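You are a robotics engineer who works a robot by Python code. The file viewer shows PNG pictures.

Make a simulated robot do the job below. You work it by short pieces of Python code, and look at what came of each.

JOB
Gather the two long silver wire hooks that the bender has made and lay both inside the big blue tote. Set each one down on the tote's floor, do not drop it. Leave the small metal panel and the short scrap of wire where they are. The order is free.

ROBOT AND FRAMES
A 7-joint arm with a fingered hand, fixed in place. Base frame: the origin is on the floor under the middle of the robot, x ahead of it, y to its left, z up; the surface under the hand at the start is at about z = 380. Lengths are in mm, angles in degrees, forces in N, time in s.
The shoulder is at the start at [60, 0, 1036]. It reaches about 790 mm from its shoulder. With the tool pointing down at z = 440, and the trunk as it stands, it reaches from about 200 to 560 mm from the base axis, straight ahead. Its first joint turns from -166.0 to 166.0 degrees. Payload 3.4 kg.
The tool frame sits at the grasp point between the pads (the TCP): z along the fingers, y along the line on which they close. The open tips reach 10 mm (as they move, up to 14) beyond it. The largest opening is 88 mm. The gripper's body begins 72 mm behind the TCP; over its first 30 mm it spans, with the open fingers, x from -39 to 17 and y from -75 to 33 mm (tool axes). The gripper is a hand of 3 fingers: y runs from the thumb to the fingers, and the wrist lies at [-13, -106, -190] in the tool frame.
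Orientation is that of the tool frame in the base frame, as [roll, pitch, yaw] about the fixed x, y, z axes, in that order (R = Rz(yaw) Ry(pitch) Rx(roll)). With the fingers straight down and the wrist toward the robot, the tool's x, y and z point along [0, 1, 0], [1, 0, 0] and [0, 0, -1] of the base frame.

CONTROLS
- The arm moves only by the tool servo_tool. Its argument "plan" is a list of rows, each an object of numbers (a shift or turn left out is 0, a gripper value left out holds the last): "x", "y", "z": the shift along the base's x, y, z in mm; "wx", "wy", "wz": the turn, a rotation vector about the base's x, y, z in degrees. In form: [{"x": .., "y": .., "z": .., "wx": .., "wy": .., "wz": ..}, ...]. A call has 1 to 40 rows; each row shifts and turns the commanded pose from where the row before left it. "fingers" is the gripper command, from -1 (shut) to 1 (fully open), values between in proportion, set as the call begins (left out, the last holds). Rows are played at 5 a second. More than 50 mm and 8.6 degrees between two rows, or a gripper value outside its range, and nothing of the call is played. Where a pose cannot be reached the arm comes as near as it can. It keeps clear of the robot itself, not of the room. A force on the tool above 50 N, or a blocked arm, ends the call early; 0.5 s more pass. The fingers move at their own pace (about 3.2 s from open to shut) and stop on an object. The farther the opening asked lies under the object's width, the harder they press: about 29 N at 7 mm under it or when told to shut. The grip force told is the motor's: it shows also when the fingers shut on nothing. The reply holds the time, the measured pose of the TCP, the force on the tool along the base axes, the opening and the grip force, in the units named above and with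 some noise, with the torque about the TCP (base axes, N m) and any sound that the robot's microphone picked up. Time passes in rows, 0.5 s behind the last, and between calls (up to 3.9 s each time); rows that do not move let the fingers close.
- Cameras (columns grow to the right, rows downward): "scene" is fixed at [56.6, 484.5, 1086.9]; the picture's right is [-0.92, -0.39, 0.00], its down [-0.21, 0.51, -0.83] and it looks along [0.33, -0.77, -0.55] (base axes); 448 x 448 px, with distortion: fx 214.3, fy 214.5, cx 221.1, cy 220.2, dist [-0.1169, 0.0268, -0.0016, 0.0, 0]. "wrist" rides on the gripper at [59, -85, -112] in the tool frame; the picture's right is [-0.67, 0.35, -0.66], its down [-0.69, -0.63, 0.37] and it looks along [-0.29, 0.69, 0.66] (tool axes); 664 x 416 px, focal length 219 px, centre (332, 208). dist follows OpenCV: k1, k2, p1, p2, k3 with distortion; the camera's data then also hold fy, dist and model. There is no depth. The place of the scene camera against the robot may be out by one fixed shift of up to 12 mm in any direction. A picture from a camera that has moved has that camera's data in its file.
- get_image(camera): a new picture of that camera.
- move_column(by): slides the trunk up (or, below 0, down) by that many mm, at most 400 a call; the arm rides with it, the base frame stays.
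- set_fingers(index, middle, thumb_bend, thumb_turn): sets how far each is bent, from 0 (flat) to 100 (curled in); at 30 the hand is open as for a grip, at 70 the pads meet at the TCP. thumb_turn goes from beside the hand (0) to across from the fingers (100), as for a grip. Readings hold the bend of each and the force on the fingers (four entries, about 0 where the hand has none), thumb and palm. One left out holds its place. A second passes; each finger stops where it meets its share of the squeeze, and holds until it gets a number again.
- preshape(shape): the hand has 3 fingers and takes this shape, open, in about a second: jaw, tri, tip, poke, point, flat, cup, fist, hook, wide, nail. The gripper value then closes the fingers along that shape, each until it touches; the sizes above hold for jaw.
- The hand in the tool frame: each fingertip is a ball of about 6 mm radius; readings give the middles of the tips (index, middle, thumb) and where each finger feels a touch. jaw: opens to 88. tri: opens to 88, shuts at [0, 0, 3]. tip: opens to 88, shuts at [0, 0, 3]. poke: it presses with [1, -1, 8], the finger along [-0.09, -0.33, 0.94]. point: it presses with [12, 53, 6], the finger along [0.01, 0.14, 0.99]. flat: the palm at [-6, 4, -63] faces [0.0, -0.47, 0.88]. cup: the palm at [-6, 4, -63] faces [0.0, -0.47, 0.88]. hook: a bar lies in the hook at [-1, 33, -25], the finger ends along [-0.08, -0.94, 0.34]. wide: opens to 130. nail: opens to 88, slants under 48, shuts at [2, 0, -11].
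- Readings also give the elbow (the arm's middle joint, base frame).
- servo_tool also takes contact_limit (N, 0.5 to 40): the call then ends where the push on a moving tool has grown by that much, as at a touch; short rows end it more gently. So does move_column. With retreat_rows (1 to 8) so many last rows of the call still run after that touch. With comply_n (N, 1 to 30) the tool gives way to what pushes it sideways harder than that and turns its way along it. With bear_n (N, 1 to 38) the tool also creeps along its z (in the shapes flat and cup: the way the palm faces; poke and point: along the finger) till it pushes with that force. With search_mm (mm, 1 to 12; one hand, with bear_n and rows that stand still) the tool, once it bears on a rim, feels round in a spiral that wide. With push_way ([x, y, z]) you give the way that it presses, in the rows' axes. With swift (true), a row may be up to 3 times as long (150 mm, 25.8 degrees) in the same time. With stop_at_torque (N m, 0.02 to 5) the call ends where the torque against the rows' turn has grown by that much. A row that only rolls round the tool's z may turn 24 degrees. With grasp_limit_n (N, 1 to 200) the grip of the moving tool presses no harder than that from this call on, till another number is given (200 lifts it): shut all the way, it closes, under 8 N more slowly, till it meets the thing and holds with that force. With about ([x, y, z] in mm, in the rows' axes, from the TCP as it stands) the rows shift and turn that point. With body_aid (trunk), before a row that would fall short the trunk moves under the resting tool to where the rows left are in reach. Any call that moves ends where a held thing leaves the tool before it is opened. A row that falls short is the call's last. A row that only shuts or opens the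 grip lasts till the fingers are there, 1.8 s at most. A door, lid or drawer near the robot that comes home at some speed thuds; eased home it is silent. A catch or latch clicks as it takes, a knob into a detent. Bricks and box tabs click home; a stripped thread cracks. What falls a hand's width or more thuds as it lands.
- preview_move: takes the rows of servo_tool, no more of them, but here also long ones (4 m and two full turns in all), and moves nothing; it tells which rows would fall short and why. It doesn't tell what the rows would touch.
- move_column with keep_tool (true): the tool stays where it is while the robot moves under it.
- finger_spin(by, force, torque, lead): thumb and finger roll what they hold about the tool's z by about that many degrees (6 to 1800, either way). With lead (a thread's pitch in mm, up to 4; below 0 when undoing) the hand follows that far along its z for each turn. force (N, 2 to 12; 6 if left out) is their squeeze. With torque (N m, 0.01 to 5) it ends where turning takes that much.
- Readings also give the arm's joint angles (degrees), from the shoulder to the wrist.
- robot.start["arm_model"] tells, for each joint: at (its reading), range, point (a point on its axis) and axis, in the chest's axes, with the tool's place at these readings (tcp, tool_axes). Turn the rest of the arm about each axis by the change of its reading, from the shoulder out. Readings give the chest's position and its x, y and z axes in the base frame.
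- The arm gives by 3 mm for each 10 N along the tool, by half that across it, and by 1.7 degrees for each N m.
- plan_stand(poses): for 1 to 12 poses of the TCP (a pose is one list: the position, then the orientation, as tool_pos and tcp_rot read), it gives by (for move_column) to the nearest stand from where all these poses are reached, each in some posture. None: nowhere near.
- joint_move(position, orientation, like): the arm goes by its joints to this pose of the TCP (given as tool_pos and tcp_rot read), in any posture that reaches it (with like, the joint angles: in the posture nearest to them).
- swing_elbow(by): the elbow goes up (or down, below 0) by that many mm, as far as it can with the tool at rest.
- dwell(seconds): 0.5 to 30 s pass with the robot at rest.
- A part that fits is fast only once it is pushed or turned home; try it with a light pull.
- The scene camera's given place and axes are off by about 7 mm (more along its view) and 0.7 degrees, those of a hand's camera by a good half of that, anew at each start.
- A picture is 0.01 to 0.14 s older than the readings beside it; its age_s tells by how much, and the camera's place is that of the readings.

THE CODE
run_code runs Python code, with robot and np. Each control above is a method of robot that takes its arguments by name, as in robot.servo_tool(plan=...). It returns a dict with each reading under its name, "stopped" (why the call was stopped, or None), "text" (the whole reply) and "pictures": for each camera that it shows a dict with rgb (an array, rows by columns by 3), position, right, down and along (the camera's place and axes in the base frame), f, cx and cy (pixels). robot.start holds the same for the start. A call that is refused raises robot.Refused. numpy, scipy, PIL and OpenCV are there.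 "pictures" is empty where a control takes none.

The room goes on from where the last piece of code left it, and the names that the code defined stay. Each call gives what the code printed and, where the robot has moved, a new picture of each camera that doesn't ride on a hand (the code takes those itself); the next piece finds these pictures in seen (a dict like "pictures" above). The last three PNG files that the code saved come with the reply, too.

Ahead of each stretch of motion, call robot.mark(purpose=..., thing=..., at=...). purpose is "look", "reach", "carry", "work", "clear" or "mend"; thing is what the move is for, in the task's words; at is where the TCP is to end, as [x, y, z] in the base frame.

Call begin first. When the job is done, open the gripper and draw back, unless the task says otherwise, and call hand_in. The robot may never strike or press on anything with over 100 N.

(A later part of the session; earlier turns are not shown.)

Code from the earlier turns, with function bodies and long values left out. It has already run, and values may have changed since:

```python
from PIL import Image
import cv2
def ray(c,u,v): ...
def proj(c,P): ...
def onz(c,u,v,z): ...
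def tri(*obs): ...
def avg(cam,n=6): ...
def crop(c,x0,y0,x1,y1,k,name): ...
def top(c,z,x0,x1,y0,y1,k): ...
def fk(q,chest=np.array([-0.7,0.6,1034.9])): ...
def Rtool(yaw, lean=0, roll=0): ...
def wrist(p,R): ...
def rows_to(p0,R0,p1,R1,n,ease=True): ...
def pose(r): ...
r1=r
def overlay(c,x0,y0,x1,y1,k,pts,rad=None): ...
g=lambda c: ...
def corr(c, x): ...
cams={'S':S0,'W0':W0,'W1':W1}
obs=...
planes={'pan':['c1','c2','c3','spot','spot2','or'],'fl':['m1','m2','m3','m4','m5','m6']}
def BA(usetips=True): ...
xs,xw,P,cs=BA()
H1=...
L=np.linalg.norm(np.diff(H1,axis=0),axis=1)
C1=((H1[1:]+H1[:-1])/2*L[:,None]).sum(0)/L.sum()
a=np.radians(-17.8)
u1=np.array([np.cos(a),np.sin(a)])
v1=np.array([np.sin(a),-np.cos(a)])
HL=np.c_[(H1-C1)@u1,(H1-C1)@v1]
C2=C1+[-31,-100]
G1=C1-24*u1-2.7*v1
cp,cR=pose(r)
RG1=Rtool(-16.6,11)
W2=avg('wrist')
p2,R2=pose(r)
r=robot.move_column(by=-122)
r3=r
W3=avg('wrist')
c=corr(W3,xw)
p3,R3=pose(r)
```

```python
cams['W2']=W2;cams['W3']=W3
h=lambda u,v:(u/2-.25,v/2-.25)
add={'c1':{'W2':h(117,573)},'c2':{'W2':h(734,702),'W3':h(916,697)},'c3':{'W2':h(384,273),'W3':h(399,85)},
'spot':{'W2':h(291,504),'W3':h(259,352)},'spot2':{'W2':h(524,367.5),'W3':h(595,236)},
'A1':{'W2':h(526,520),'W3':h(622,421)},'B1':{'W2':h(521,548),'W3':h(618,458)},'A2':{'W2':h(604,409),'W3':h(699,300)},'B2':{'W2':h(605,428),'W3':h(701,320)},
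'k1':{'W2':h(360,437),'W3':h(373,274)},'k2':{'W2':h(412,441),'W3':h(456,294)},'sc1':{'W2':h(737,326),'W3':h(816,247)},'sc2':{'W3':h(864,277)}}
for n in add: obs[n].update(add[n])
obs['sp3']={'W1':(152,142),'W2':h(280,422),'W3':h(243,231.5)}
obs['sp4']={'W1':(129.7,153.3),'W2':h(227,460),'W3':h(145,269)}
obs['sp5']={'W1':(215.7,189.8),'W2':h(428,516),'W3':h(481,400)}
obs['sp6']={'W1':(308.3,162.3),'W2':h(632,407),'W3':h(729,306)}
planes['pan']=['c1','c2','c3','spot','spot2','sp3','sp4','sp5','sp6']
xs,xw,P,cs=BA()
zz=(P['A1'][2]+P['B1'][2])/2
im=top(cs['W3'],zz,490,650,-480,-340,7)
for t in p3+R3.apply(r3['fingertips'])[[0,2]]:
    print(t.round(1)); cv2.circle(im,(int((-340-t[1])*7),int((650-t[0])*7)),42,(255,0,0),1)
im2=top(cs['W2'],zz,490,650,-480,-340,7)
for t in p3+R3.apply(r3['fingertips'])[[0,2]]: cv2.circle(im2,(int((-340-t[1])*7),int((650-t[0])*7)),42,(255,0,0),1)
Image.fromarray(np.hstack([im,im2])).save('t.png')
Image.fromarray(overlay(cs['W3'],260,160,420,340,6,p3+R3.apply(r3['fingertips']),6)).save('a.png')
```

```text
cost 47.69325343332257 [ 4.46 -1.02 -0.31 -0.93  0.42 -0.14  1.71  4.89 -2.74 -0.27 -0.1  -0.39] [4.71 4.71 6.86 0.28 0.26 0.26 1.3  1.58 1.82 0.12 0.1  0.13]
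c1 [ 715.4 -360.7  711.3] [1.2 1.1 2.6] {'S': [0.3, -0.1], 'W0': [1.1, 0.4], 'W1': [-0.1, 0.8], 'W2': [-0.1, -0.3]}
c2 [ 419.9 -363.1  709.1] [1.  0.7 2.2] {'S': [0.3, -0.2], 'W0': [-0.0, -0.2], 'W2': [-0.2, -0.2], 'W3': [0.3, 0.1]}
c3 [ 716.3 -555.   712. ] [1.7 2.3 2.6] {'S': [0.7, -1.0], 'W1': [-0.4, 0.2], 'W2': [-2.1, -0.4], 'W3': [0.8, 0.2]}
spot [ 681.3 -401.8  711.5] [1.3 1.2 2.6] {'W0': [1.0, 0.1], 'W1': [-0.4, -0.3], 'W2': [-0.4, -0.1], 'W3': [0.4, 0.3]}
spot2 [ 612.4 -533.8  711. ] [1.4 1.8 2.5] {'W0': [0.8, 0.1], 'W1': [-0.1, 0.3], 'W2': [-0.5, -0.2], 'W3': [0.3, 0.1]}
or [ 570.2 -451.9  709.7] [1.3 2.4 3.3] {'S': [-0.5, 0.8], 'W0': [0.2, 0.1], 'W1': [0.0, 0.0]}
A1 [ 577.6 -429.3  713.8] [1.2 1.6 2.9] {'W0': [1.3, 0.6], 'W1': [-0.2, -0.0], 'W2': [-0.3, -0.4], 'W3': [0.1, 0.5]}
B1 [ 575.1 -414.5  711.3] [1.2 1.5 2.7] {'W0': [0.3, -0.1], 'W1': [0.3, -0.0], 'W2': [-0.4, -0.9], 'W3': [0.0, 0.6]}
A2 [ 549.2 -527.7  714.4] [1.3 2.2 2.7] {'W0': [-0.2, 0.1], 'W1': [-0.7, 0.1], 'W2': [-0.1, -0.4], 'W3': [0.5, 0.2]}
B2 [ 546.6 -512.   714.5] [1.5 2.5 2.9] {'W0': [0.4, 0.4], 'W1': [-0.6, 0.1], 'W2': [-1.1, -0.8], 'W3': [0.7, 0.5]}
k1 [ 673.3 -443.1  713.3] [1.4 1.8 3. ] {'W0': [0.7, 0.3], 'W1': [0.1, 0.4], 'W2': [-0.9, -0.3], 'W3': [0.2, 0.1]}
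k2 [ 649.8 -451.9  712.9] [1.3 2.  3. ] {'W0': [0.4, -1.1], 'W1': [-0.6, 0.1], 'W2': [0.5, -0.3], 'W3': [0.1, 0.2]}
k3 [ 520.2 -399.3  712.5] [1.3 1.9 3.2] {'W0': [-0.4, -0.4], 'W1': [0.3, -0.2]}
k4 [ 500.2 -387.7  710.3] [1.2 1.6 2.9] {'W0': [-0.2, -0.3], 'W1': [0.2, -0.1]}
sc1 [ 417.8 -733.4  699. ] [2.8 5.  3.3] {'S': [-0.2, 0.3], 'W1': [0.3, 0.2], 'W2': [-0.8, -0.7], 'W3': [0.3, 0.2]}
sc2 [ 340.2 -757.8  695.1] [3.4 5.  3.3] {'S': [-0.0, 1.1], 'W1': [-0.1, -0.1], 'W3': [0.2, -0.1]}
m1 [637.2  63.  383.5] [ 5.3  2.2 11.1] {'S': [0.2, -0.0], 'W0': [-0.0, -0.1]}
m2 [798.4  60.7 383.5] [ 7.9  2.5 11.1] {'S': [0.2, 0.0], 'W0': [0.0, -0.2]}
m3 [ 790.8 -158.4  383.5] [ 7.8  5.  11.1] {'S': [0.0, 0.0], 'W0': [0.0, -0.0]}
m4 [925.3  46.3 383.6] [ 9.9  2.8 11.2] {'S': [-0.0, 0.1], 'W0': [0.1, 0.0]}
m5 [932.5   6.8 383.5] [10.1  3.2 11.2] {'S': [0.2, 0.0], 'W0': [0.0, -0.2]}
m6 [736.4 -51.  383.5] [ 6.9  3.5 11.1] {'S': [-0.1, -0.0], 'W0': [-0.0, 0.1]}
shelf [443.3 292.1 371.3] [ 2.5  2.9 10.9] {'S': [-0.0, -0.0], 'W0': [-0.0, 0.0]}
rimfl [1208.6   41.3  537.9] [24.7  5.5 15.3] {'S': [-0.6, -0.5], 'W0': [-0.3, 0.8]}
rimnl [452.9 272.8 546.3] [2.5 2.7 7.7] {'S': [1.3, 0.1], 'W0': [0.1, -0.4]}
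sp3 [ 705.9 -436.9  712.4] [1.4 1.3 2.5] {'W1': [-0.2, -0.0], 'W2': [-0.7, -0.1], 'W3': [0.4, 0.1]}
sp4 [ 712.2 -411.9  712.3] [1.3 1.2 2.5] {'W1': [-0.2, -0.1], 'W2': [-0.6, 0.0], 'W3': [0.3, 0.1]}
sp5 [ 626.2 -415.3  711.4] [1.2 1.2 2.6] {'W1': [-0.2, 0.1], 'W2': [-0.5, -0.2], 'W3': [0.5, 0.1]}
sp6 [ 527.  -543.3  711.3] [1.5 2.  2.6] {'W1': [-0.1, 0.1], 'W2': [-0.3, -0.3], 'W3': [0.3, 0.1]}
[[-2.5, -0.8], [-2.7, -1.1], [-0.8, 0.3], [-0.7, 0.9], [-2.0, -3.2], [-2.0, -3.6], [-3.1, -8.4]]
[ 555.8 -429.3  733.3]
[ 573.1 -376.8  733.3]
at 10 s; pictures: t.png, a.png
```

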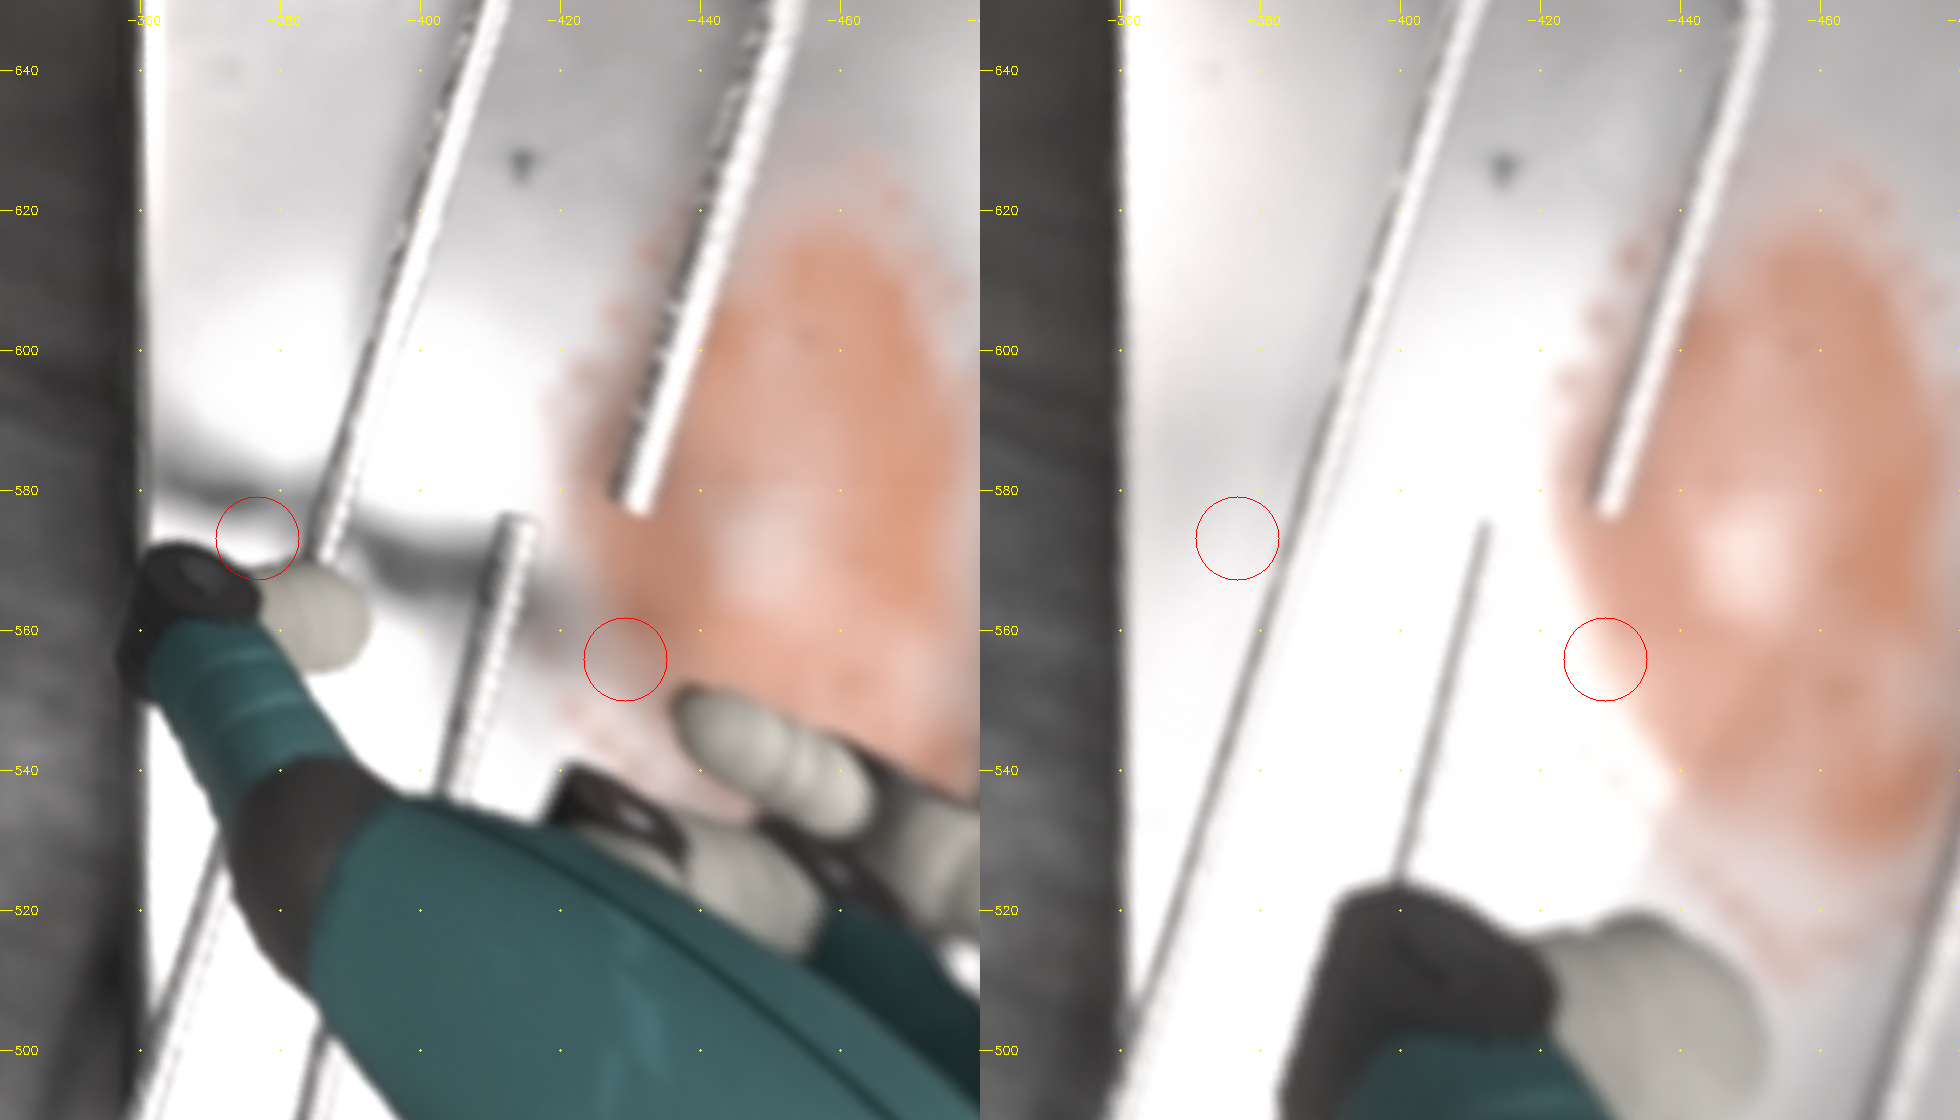

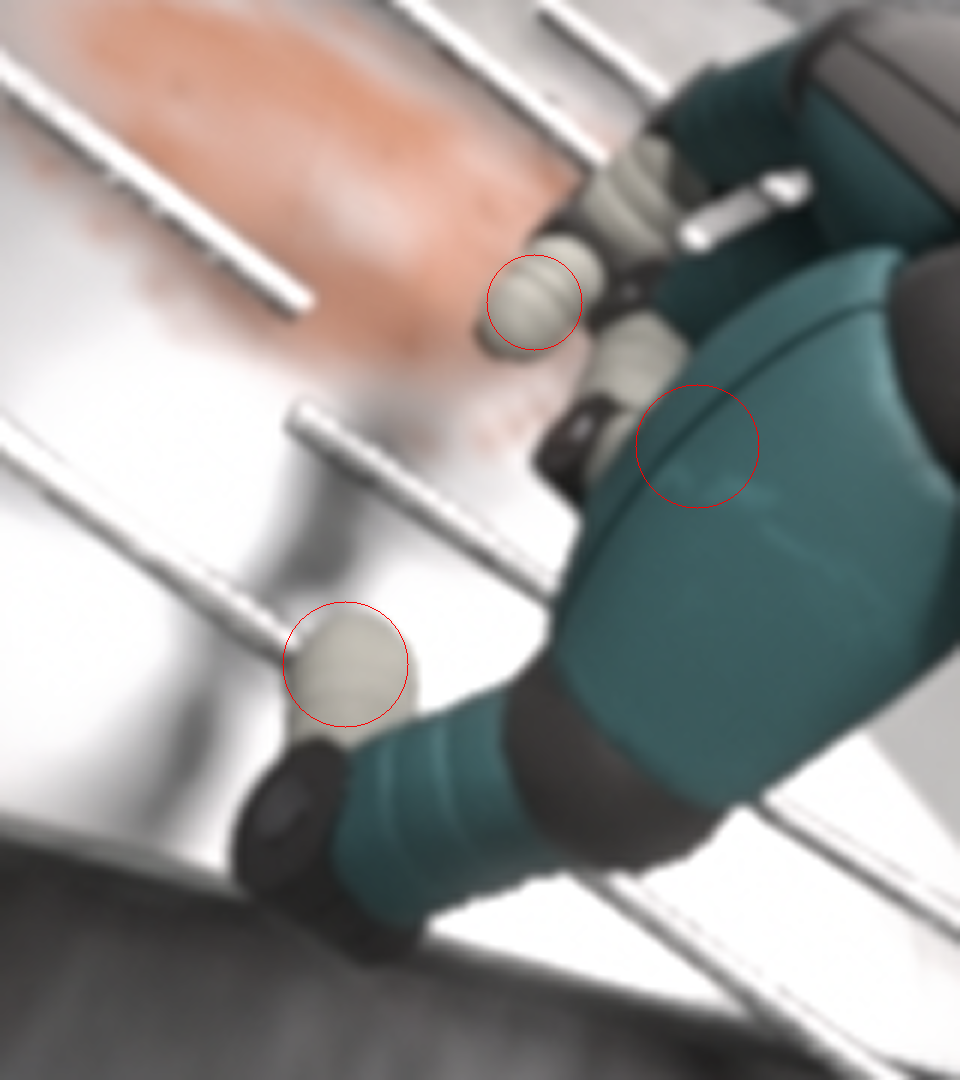

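```python
d=-3.6*v1
r=robot.servo_tool(plan=[dict(x=float(d[0]*.6),y=float(d[1]*.6),z=-4),dict(x=float(d[0]*.4),y=float(d[1]*.4),z=-4),dict(z=-3)]);print(r['tool_pos'],r['ft_force'])
r=robot.servo_tool(plan=[{}]*6,bear_n=3,push_way=[0,0,-1]);print(r['text']);r4=r
W4=avg('wrist',4)
crop(W4,250,150,420,340,6,'a.png')
```

```text
[566.8, -400.4, 709.9] [-0.1, 0.2, 1.4]
t: 12.1
tool_pos: [565.5, -400.9, 709.8]
tcp_rot: [-179.9, -10.9, -16.7]
ft_force: [0.3, -1.5, 2.9]
mean force: [-0.04, 0.13, 2.43]
ft_torque: [0.14, -0.01, -0.03]
width: 43.5
grip_force: 0.1
shape: nail
bend: [58.0, 93.0, 38.0, 100.0]
finger forces: [0.0, 0.0, 0.0, 0.1, 3.6, 0.0]
fingertips: [[-0.7, 27.2, -11.6], [-7.7, -2.6, -40.0], [1.6, -28.1, -11.3]]
touch: [-, -, [-1.9, -24.0, -3.6]]
joint angles: [32.0, 74.1, 5.7, 33.2, -45.5, 60.5, 98.0]
elbow: [283.5, -135.4, 952.6]
joints allow a turn about the tool's z of: [0.0, -120.0]
trunk travel left (down, up): [-387.0, 203.0]
chest position: [-0.4, 0.7, 913.8]
chest axes: [[1.0, 0.0, 0.0002], [0.0, 1.0, -0.0001], [-0.0002, 0.0001, 1.0]]
at 12 s; pictures: scene, a.png
```

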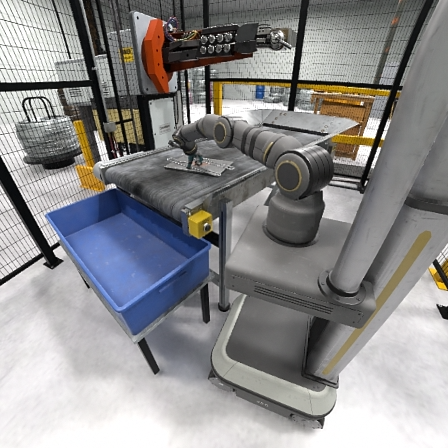

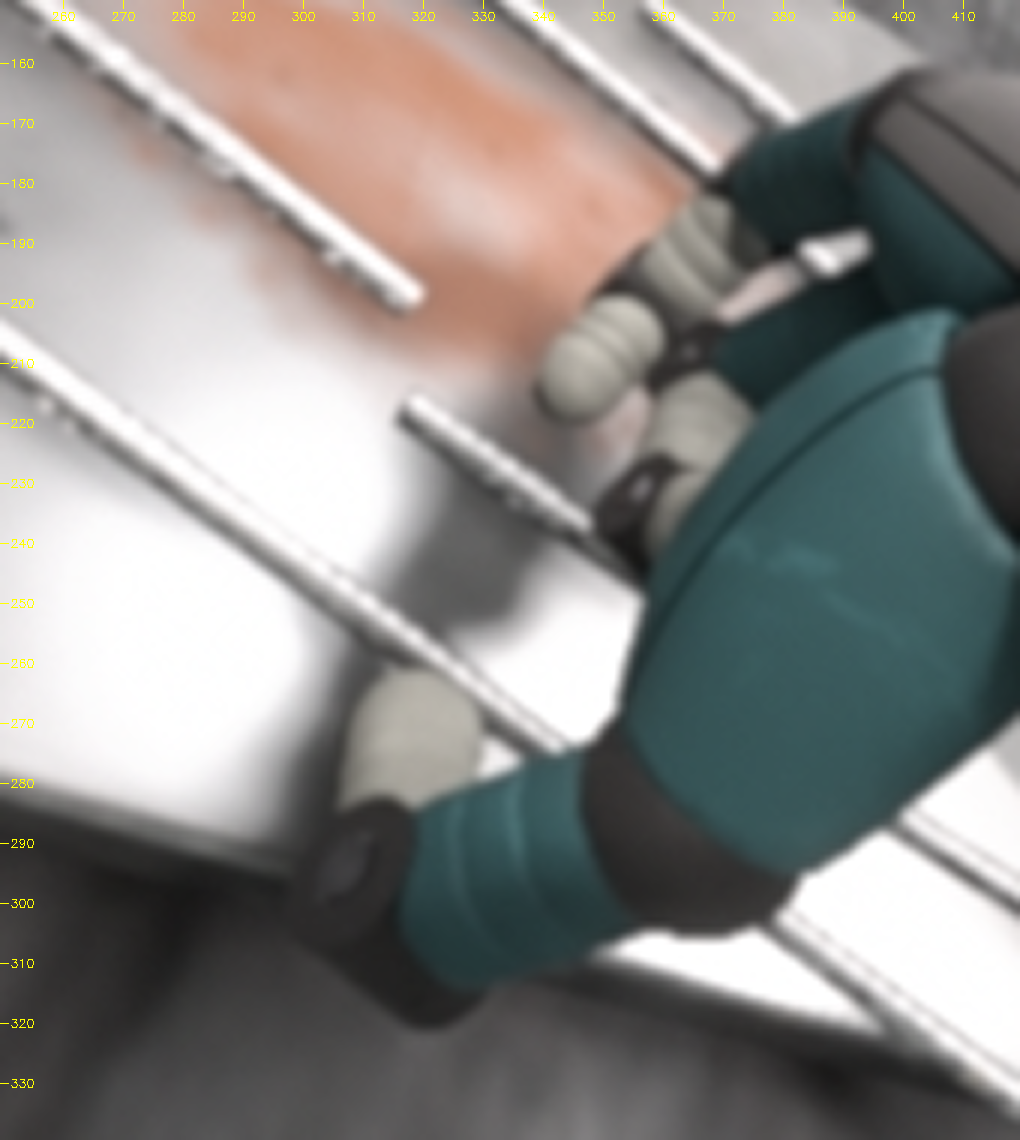

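```python
p4,R4=pose(r4)
T=p4+R4.apply([-1.9,-24,-3.6]);print(T)
for x in (xw,np.array([-1.08,0.29,-2.5,-0.61,0.32,-0.15])):
    c=corr(W4,x);print('touch px',proj(c,T))
    for z in (711,715.5):
        print(z,[R4.inv().apply(onz(c,*q,z)-p4).round(1).tolist() for q in ((300,243),(325,262),(341,274),(317.5,217.7),(346,236.5),(318,199.5))])
print(r4['touch'])
```

```text
[ 569.9481891  -377.18428393  713.01689681]
touch px [313.43066298 269.23092658]
711 [[12.7, -13.4, 1.2], [-7.6, -13.8, -2.7], [-21.0, -14.1, -5.2], [11.5, 12.2, 1.0], [-13.9, 14.5, -3.9], [18.3, 26.9, 2.3]]
715.5 [[14.3, -16.2, -3.0], [-5.3, -16.7, -6.8], [-18.2, -16.9, -9.3], [13.1, 8.5, -3.3], [-11.3, 10.6, -8.0], [19.7, 22.6, -2.1]]
touch px [316.62036665 275.57592633]
711 [[16.2, -10.9, 1.9], [-4.2, -11.6, -2.0], [-17.7, -11.9, -4.6], [14.8, 14.8, 1.6], [-10.8, 16.9, -3.3], [21.5, 29.6, 2.9]]
715.5 [[17.8, -13.7, -2.3], [-1.8, -14.4, -6.1], [-14.8, -14.7, -8.6], [16.4, 11.1, -2.7], [-8.2, 13.1, -7.4], [22.9, 25.3, -1.4]]
[None, None, [-1.9, -24.0, -3.6]]
at 12 s; pictures: none, as the robot has not moved
```

```python
r=robot.servo_tool(plan=[{}]*4,fingers=-1,grasp_limit_n=6,bear_n=3,push_way=[0,0,-1]);print(r['text']);r5=r
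W5=avg('wrist',4)
crop(W5,250,150,420,340,6,'a.png')
Image.fromarray(W5['rgb']).resize((1328,832),Image.LANCZOS).save('w.png')
```

```text
t: 14.0
tool_pos: [566.2, -399.0, 710.5]
tcp_rot: [180.0, -10.9, -16.7]
ft_force: [0.4, 0.9, 3.5]
mean force: [0.32, 1.39, 3.57]
ft_torque: [0.06, 0.0, 0.0]
width: 26.8
grip_force: 5.8
shape: nail
bend: [70.0, 98.0, 49.0, 100.0]
finger forces: [8.3, 0.0, 0.0, 0.0, 10.2, 0.0]
fingertips: [[2.1, 18.2, -10.6], [-7.7, -3.3, -45.8], [1.2, -21.4, -10.9]]
touch: [[-0.4, 15.1, -7.4], -, [-0.8, -15.9, -6.6]]
joint angles: [31.9, 73.9, 5.7, 33.6, -45.5, 60.4, 98.2]
elbow: [283.1, -133.7, 952.5]
joints allow a turn about the tool's z of: [0.0, -120.0]
trunk travel left (down, up): [-387.0, 203.0]
chest position: [-0.4, 0.9, 913.8]
chest axes: [[1.0, 0.0, 0.0002], [0.0, 1.0, -0.0002], [-0.0002, 0.0002, 1.0]]
at 14 s; pictures: scene, a.png, w.png
```

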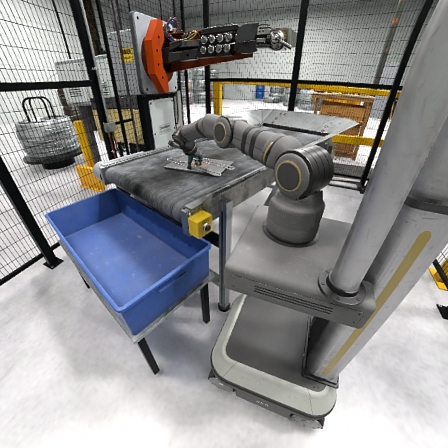

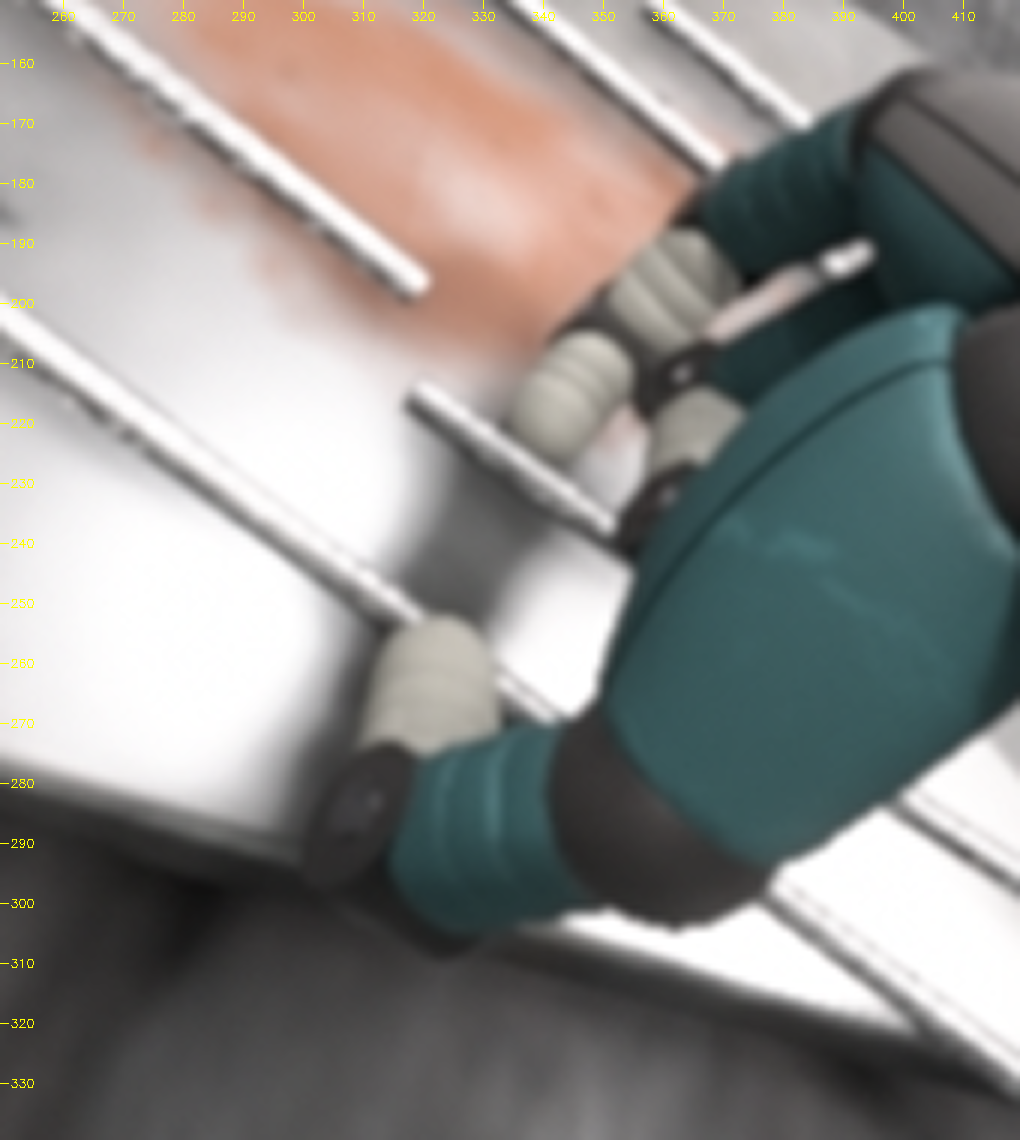

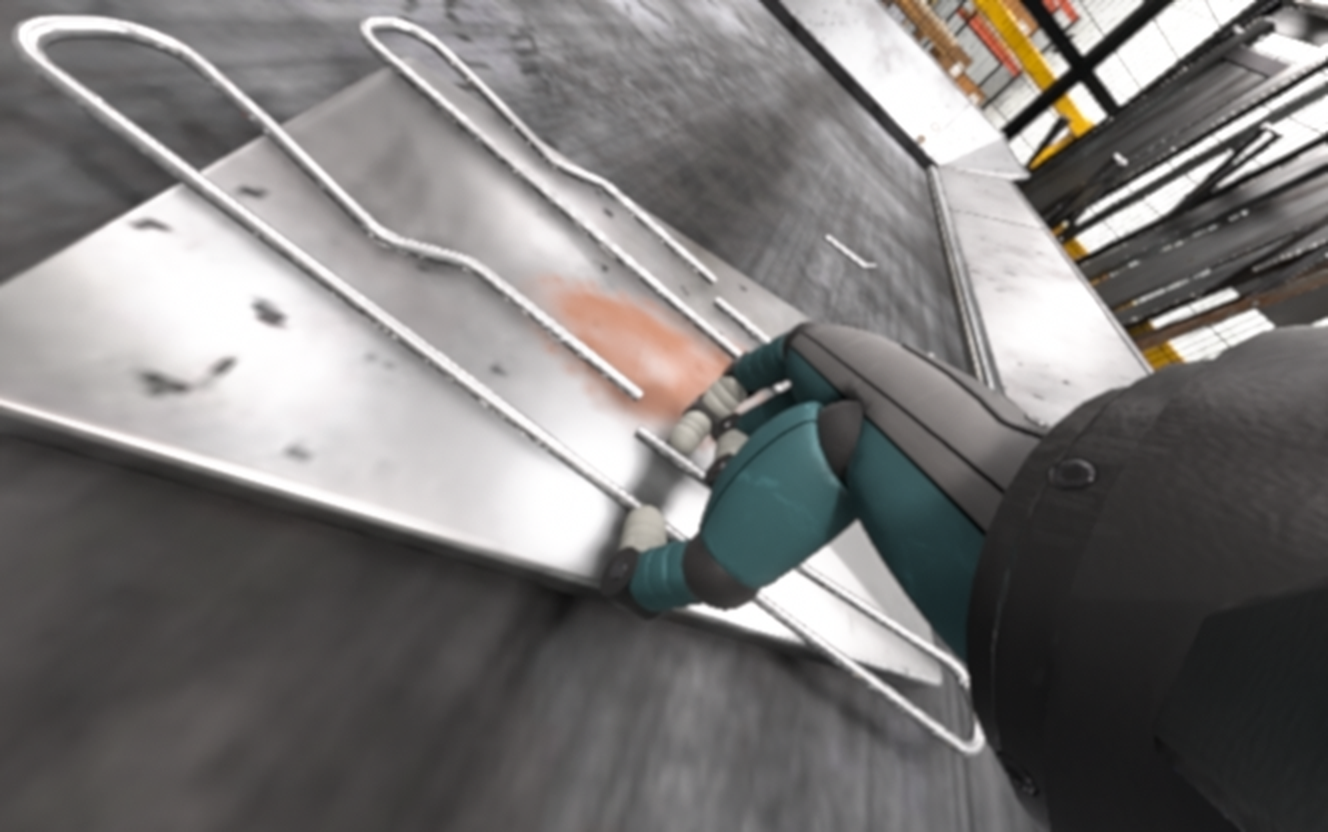

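```python
robot.mark(purpose='carry',thing='first long silver wire hook',at=[590,-10,385])
r=robot.servo_tool(plan=[{},dict(z=4),dict(z=7),dict(z=8),dict(z=6)],fingers=-1,grasp_limit_n=13);print(r['text']);r6=r
W6=avg('wrist',4);S6=avg('scene',3)
crop(W6,250,150,420,340,6,'a.png')
crop(S6,150,120,260,190,10,'b.png')
Image.fromarray(W6['rgb']).resize((1328,832),Image.LANCZOS).save('w.png')
```

```text
t: 15.5
tool_pos: [567.1, -399.9, 732.1]
tcp_rot: [180.0, -10.9, -16.7]
ft_force: [0.3, 0.5, -0.6]
ft_torque: [0.05, 0.03, -0.05]
width: 24.9
grip_force: 12.7
shape: nail
bend: [70.0, 100.0, 50.0, 100.0]
finger forces: [11.7, 0.0, 0.0, 0.0, 12.1, 0.0]
fingertips: [[2.1, 18.2, -10.6], [-8.0, -1.4, -49.0], [0.7, -21.6, -9.9]]
touch: [[-0.9, 12.9, -6.5], -, [-1.8, -18.5, -4.6]]
joint angles: [31.9, 71.8, 5.9, 33.0, -44.7, 62.5, 96.4]
elbow: [281.6, -133.9, 962.4]
joints allow a turn about the tool's z of: [0.0, -120.0]
trunk travel left (down, up): [-387.0, 203.0]
chest position: [-0.0, 0.6, 913.8]
chest axes: [[1.0, 0.0, -0.0002], [0.0, 1.0, 0.0001], [0.0002, -0.0001, 1.0]]
at 16 s; pictures: scene, a.png, b.png, w.png
```

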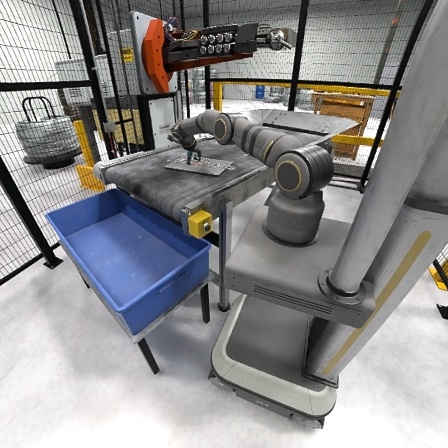

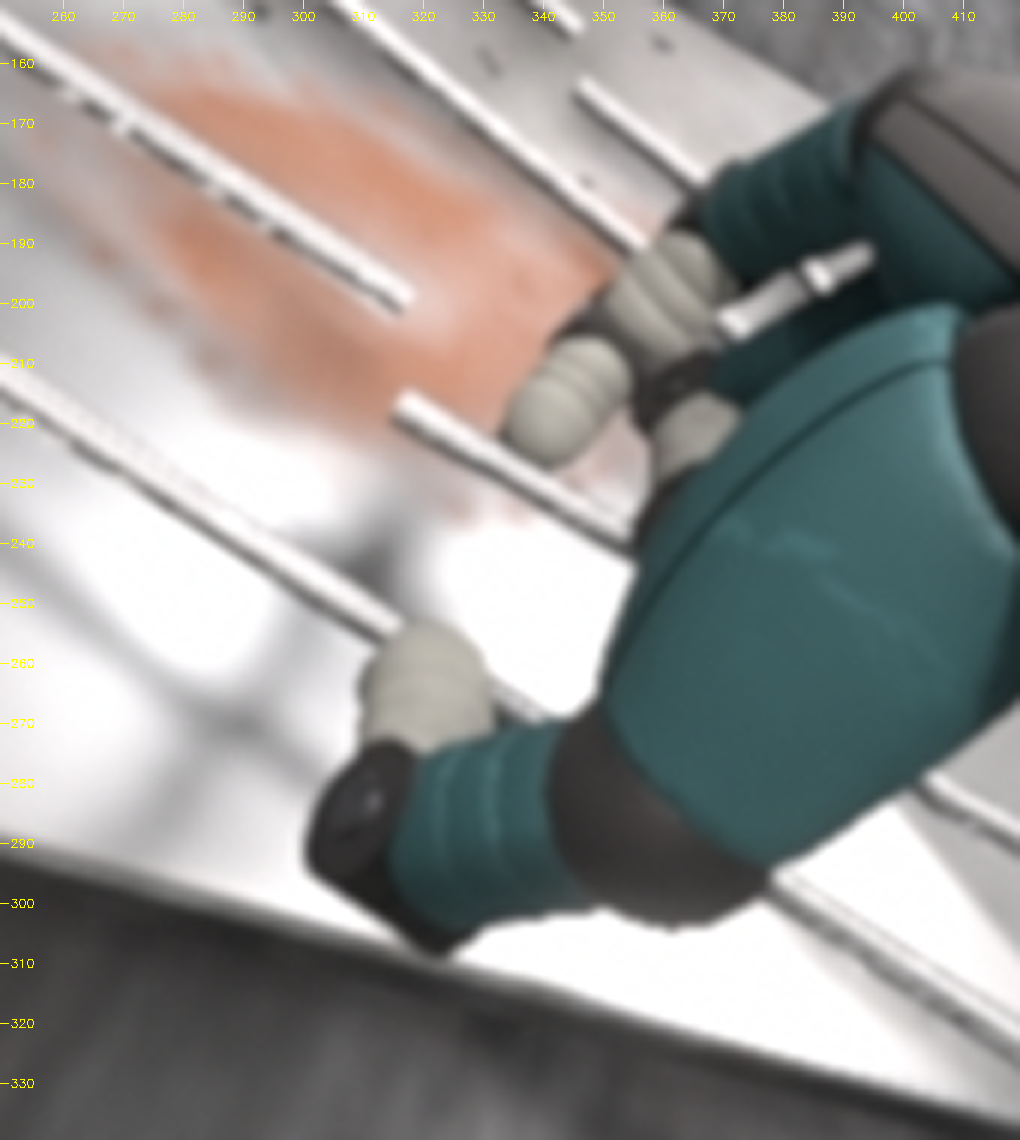

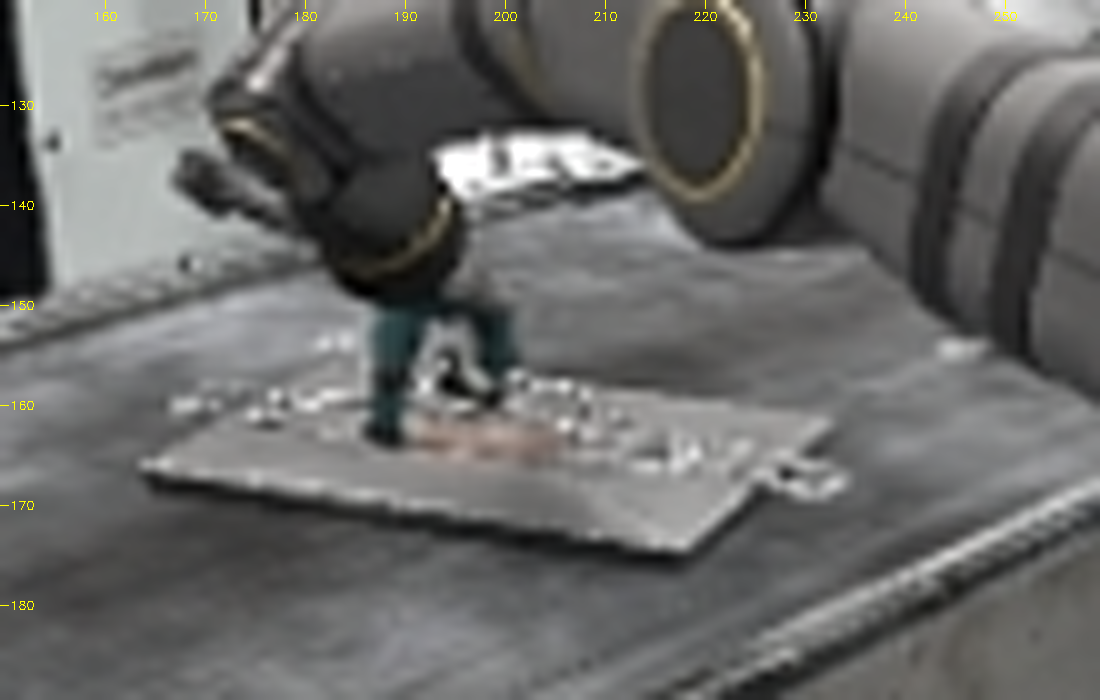

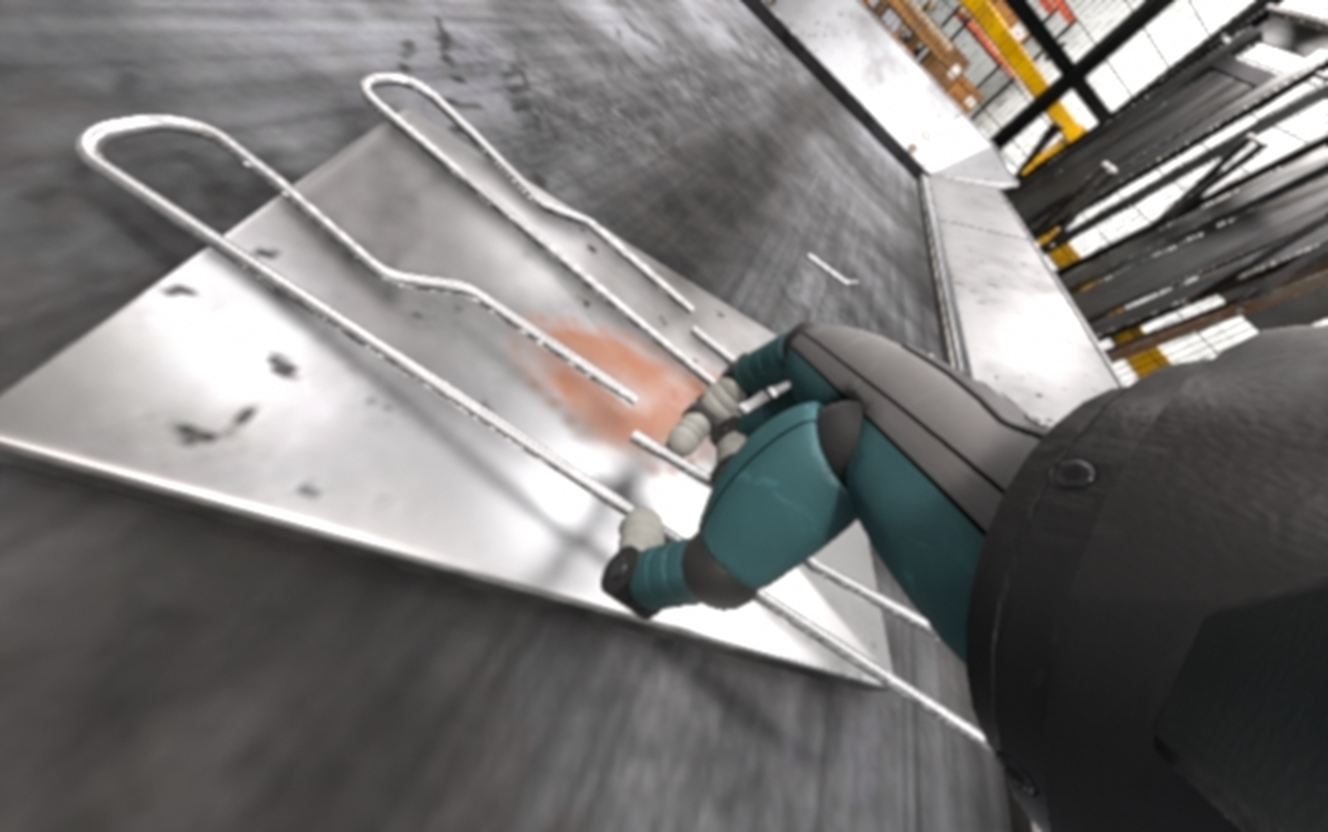

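```python
cp,cR=pose(r6)
RV=Rtool(-16.7,0)
tgt=np.array([501,-400,713.0])
pl=rows_to(cp,cR,tgt,RV,9)
dz=np.array([3,5,4,2,1,1,1,1,1.]);dz*=(tgt[2]-cp[2])/dz.sum()
for q,z in zip(pl,dz):q['z']=float(z)
print(robot.preview_move(plan=pl)['text'])
robot.mark(purpose='mend',thing='first long silver wire hook',at=[501,-400,710])
r=robot.servo_tool(plan=pl);print(r['text']);r7=r
W7=avg('wrist',4)
crop(W7,250,150,420,340,6,'a.png')
Image.fromarray(top(corr(W7,xw),715,300,800,-620,-300,2.2)).save('t.png')
```

```text
every row is in reach
fingertips at the last pose, as now bent (base frame): [[496.0, -418.0, 725.0], [492.0, -396.0, 764.0], [507.0, -379.0, 725.0]]
t: 17.8
tool_pos: [501.9, -400.7, 714.9]
tcp_rot: [179.9, -0.3, -16.5]
ft_force: [-0.2, -0.5, -0.9]
ft_torque: [0.0, -0.02, -0.03]
width: 24.4
grip_force: 13.2
shape: nail
bend: [70.0, 100.0, 50.0, 100.0]
finger forces: [12.6, 0.1, 0.1, 0.0, 13.2, 0.1]
fingertips: [[1.7, 17.8, -9.1], [-8.0, -1.4, -49.0], [1.5, -21.0, -10.7]]
touch: [[-0.6, 14.9, -6.4], -, [-2.4, -17.0, -5.2]]
joint angles: [34.6, 62.6, 3.7, 52.2, -45.0, 61.5, 94.5]
elbow: [263.8, -136.9, 1001.5]
joints allow a turn about the tool's z of: [10.0, -130.0]
trunk travel left (down, up): [-387.0, 203.0]
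chest position: [-0.2, 0.6, 913.8]
chest axes: [[1.0, 0.0, -0.0001], [0.0, 1.0, 0.0002], [0.0001, -0.0002, 1.0]]
at 18 s; pictures: scene, a.png, t.png
```

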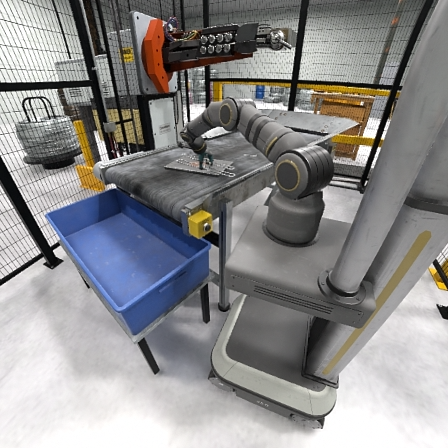

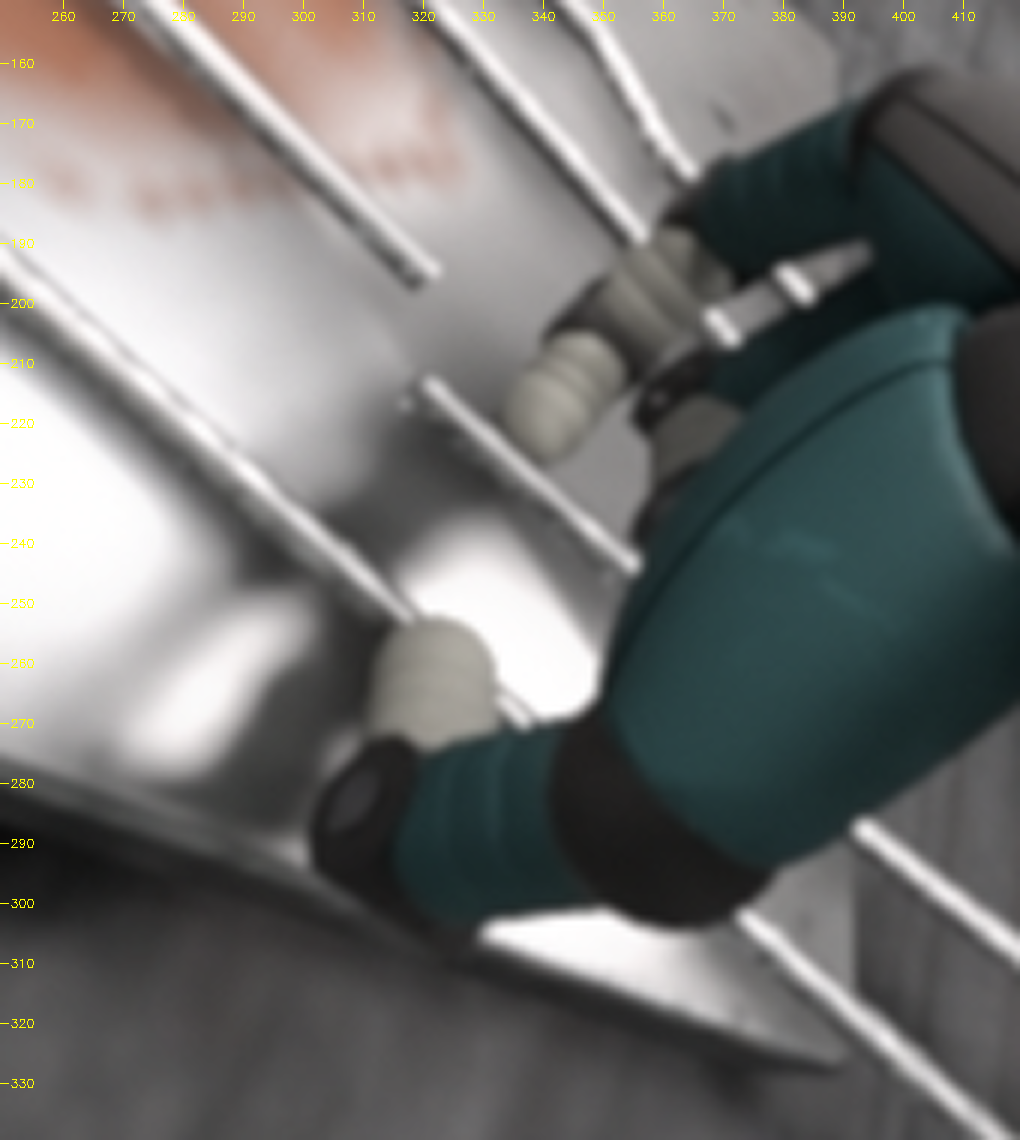

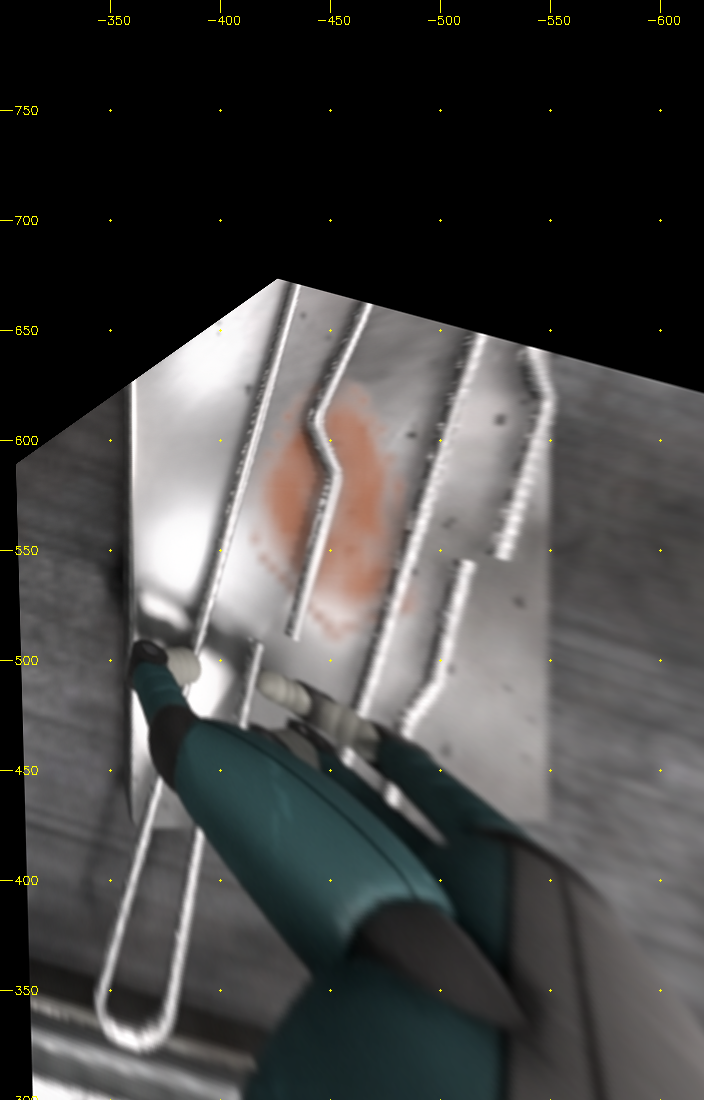

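```python
r=robot.servo_tool(plan=[dict(z=-2.5),dict(z=-1.5),dict(z=-1)],contact_limit=2);print(r['stopped'],r['tool_pos'],r['ft_force'])
r=robot.servo_tool(plan=[{}],fingers=-0.15);print(r['text']);r8=r
W8=avg('wrist',4)
p8,R8=pose(r8)
crop(W8,250,150,420,340,6,'a.png')
c=corr(W8,xw)
im=top(c,714,440,600,-480,-340,7)
for t in p8+R8.apply(r8['fingertips'])[[0,2]]:
    print(t.round(1)); cv2.circle(im,(int((-340-t[1])*7),int((600-t[0])*7)),42,(255,0,0),1)
Image.fromarray(im).save('t.png')
Image.fromarray(np.hstack([top(cs['W2'],714,380,780,-520,-320,3.5),top(cs['W3'],714,380,780,-520,-320,3.5)])).save('t2.png')
```

```text
None [500.5, -399.7, 710.8] [0.3, -0.6, 0.0]
t: 20.3
tool_pos: [499.8, -399.6, 710.1]
tcp_rot: [179.9, -0.2, -16.6]
ft_force: [0.1, 0.2, -0.7]
mean force: [-0.13, 0.39, 1.05]
ft_torque: [0.01, 0.03, 0.0]
width: 40.3
grip_force: 0.0
shape: nail
bend: [60.0, 93.0, 40.0, 100.0]
finger forces: [0.1, 0.0, 0.1, 0.0, 0.0, 0.1]
fingertips: [[0.6, 25.9, -10.9], [-8.4, -2.6, -39.9], [1.1, -25.2, -11.0]]
joint angles: [34.5, 63.3, 3.6, 51.9, -45.0, 61.2, 94.7]
elbow: [264.7, -139.5, 1000.9]
joints allow a turn about the tool's z of: [10.0, -130.0]
trunk travel left (down, up): [-387.0, 203.0]
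chest position: [-0.2, 0.6, 913.8]
chest axes: [[1.0, 0.0, 0.0], [0.0, 1.0, 0.0001], [0.0, -0.0001, 1.0]]
[ 492.9 -424.6  721. ]
[ 508.  -375.7  721.1]
at 20 s; pictures: scene, a.png, t.png, t2.png
```

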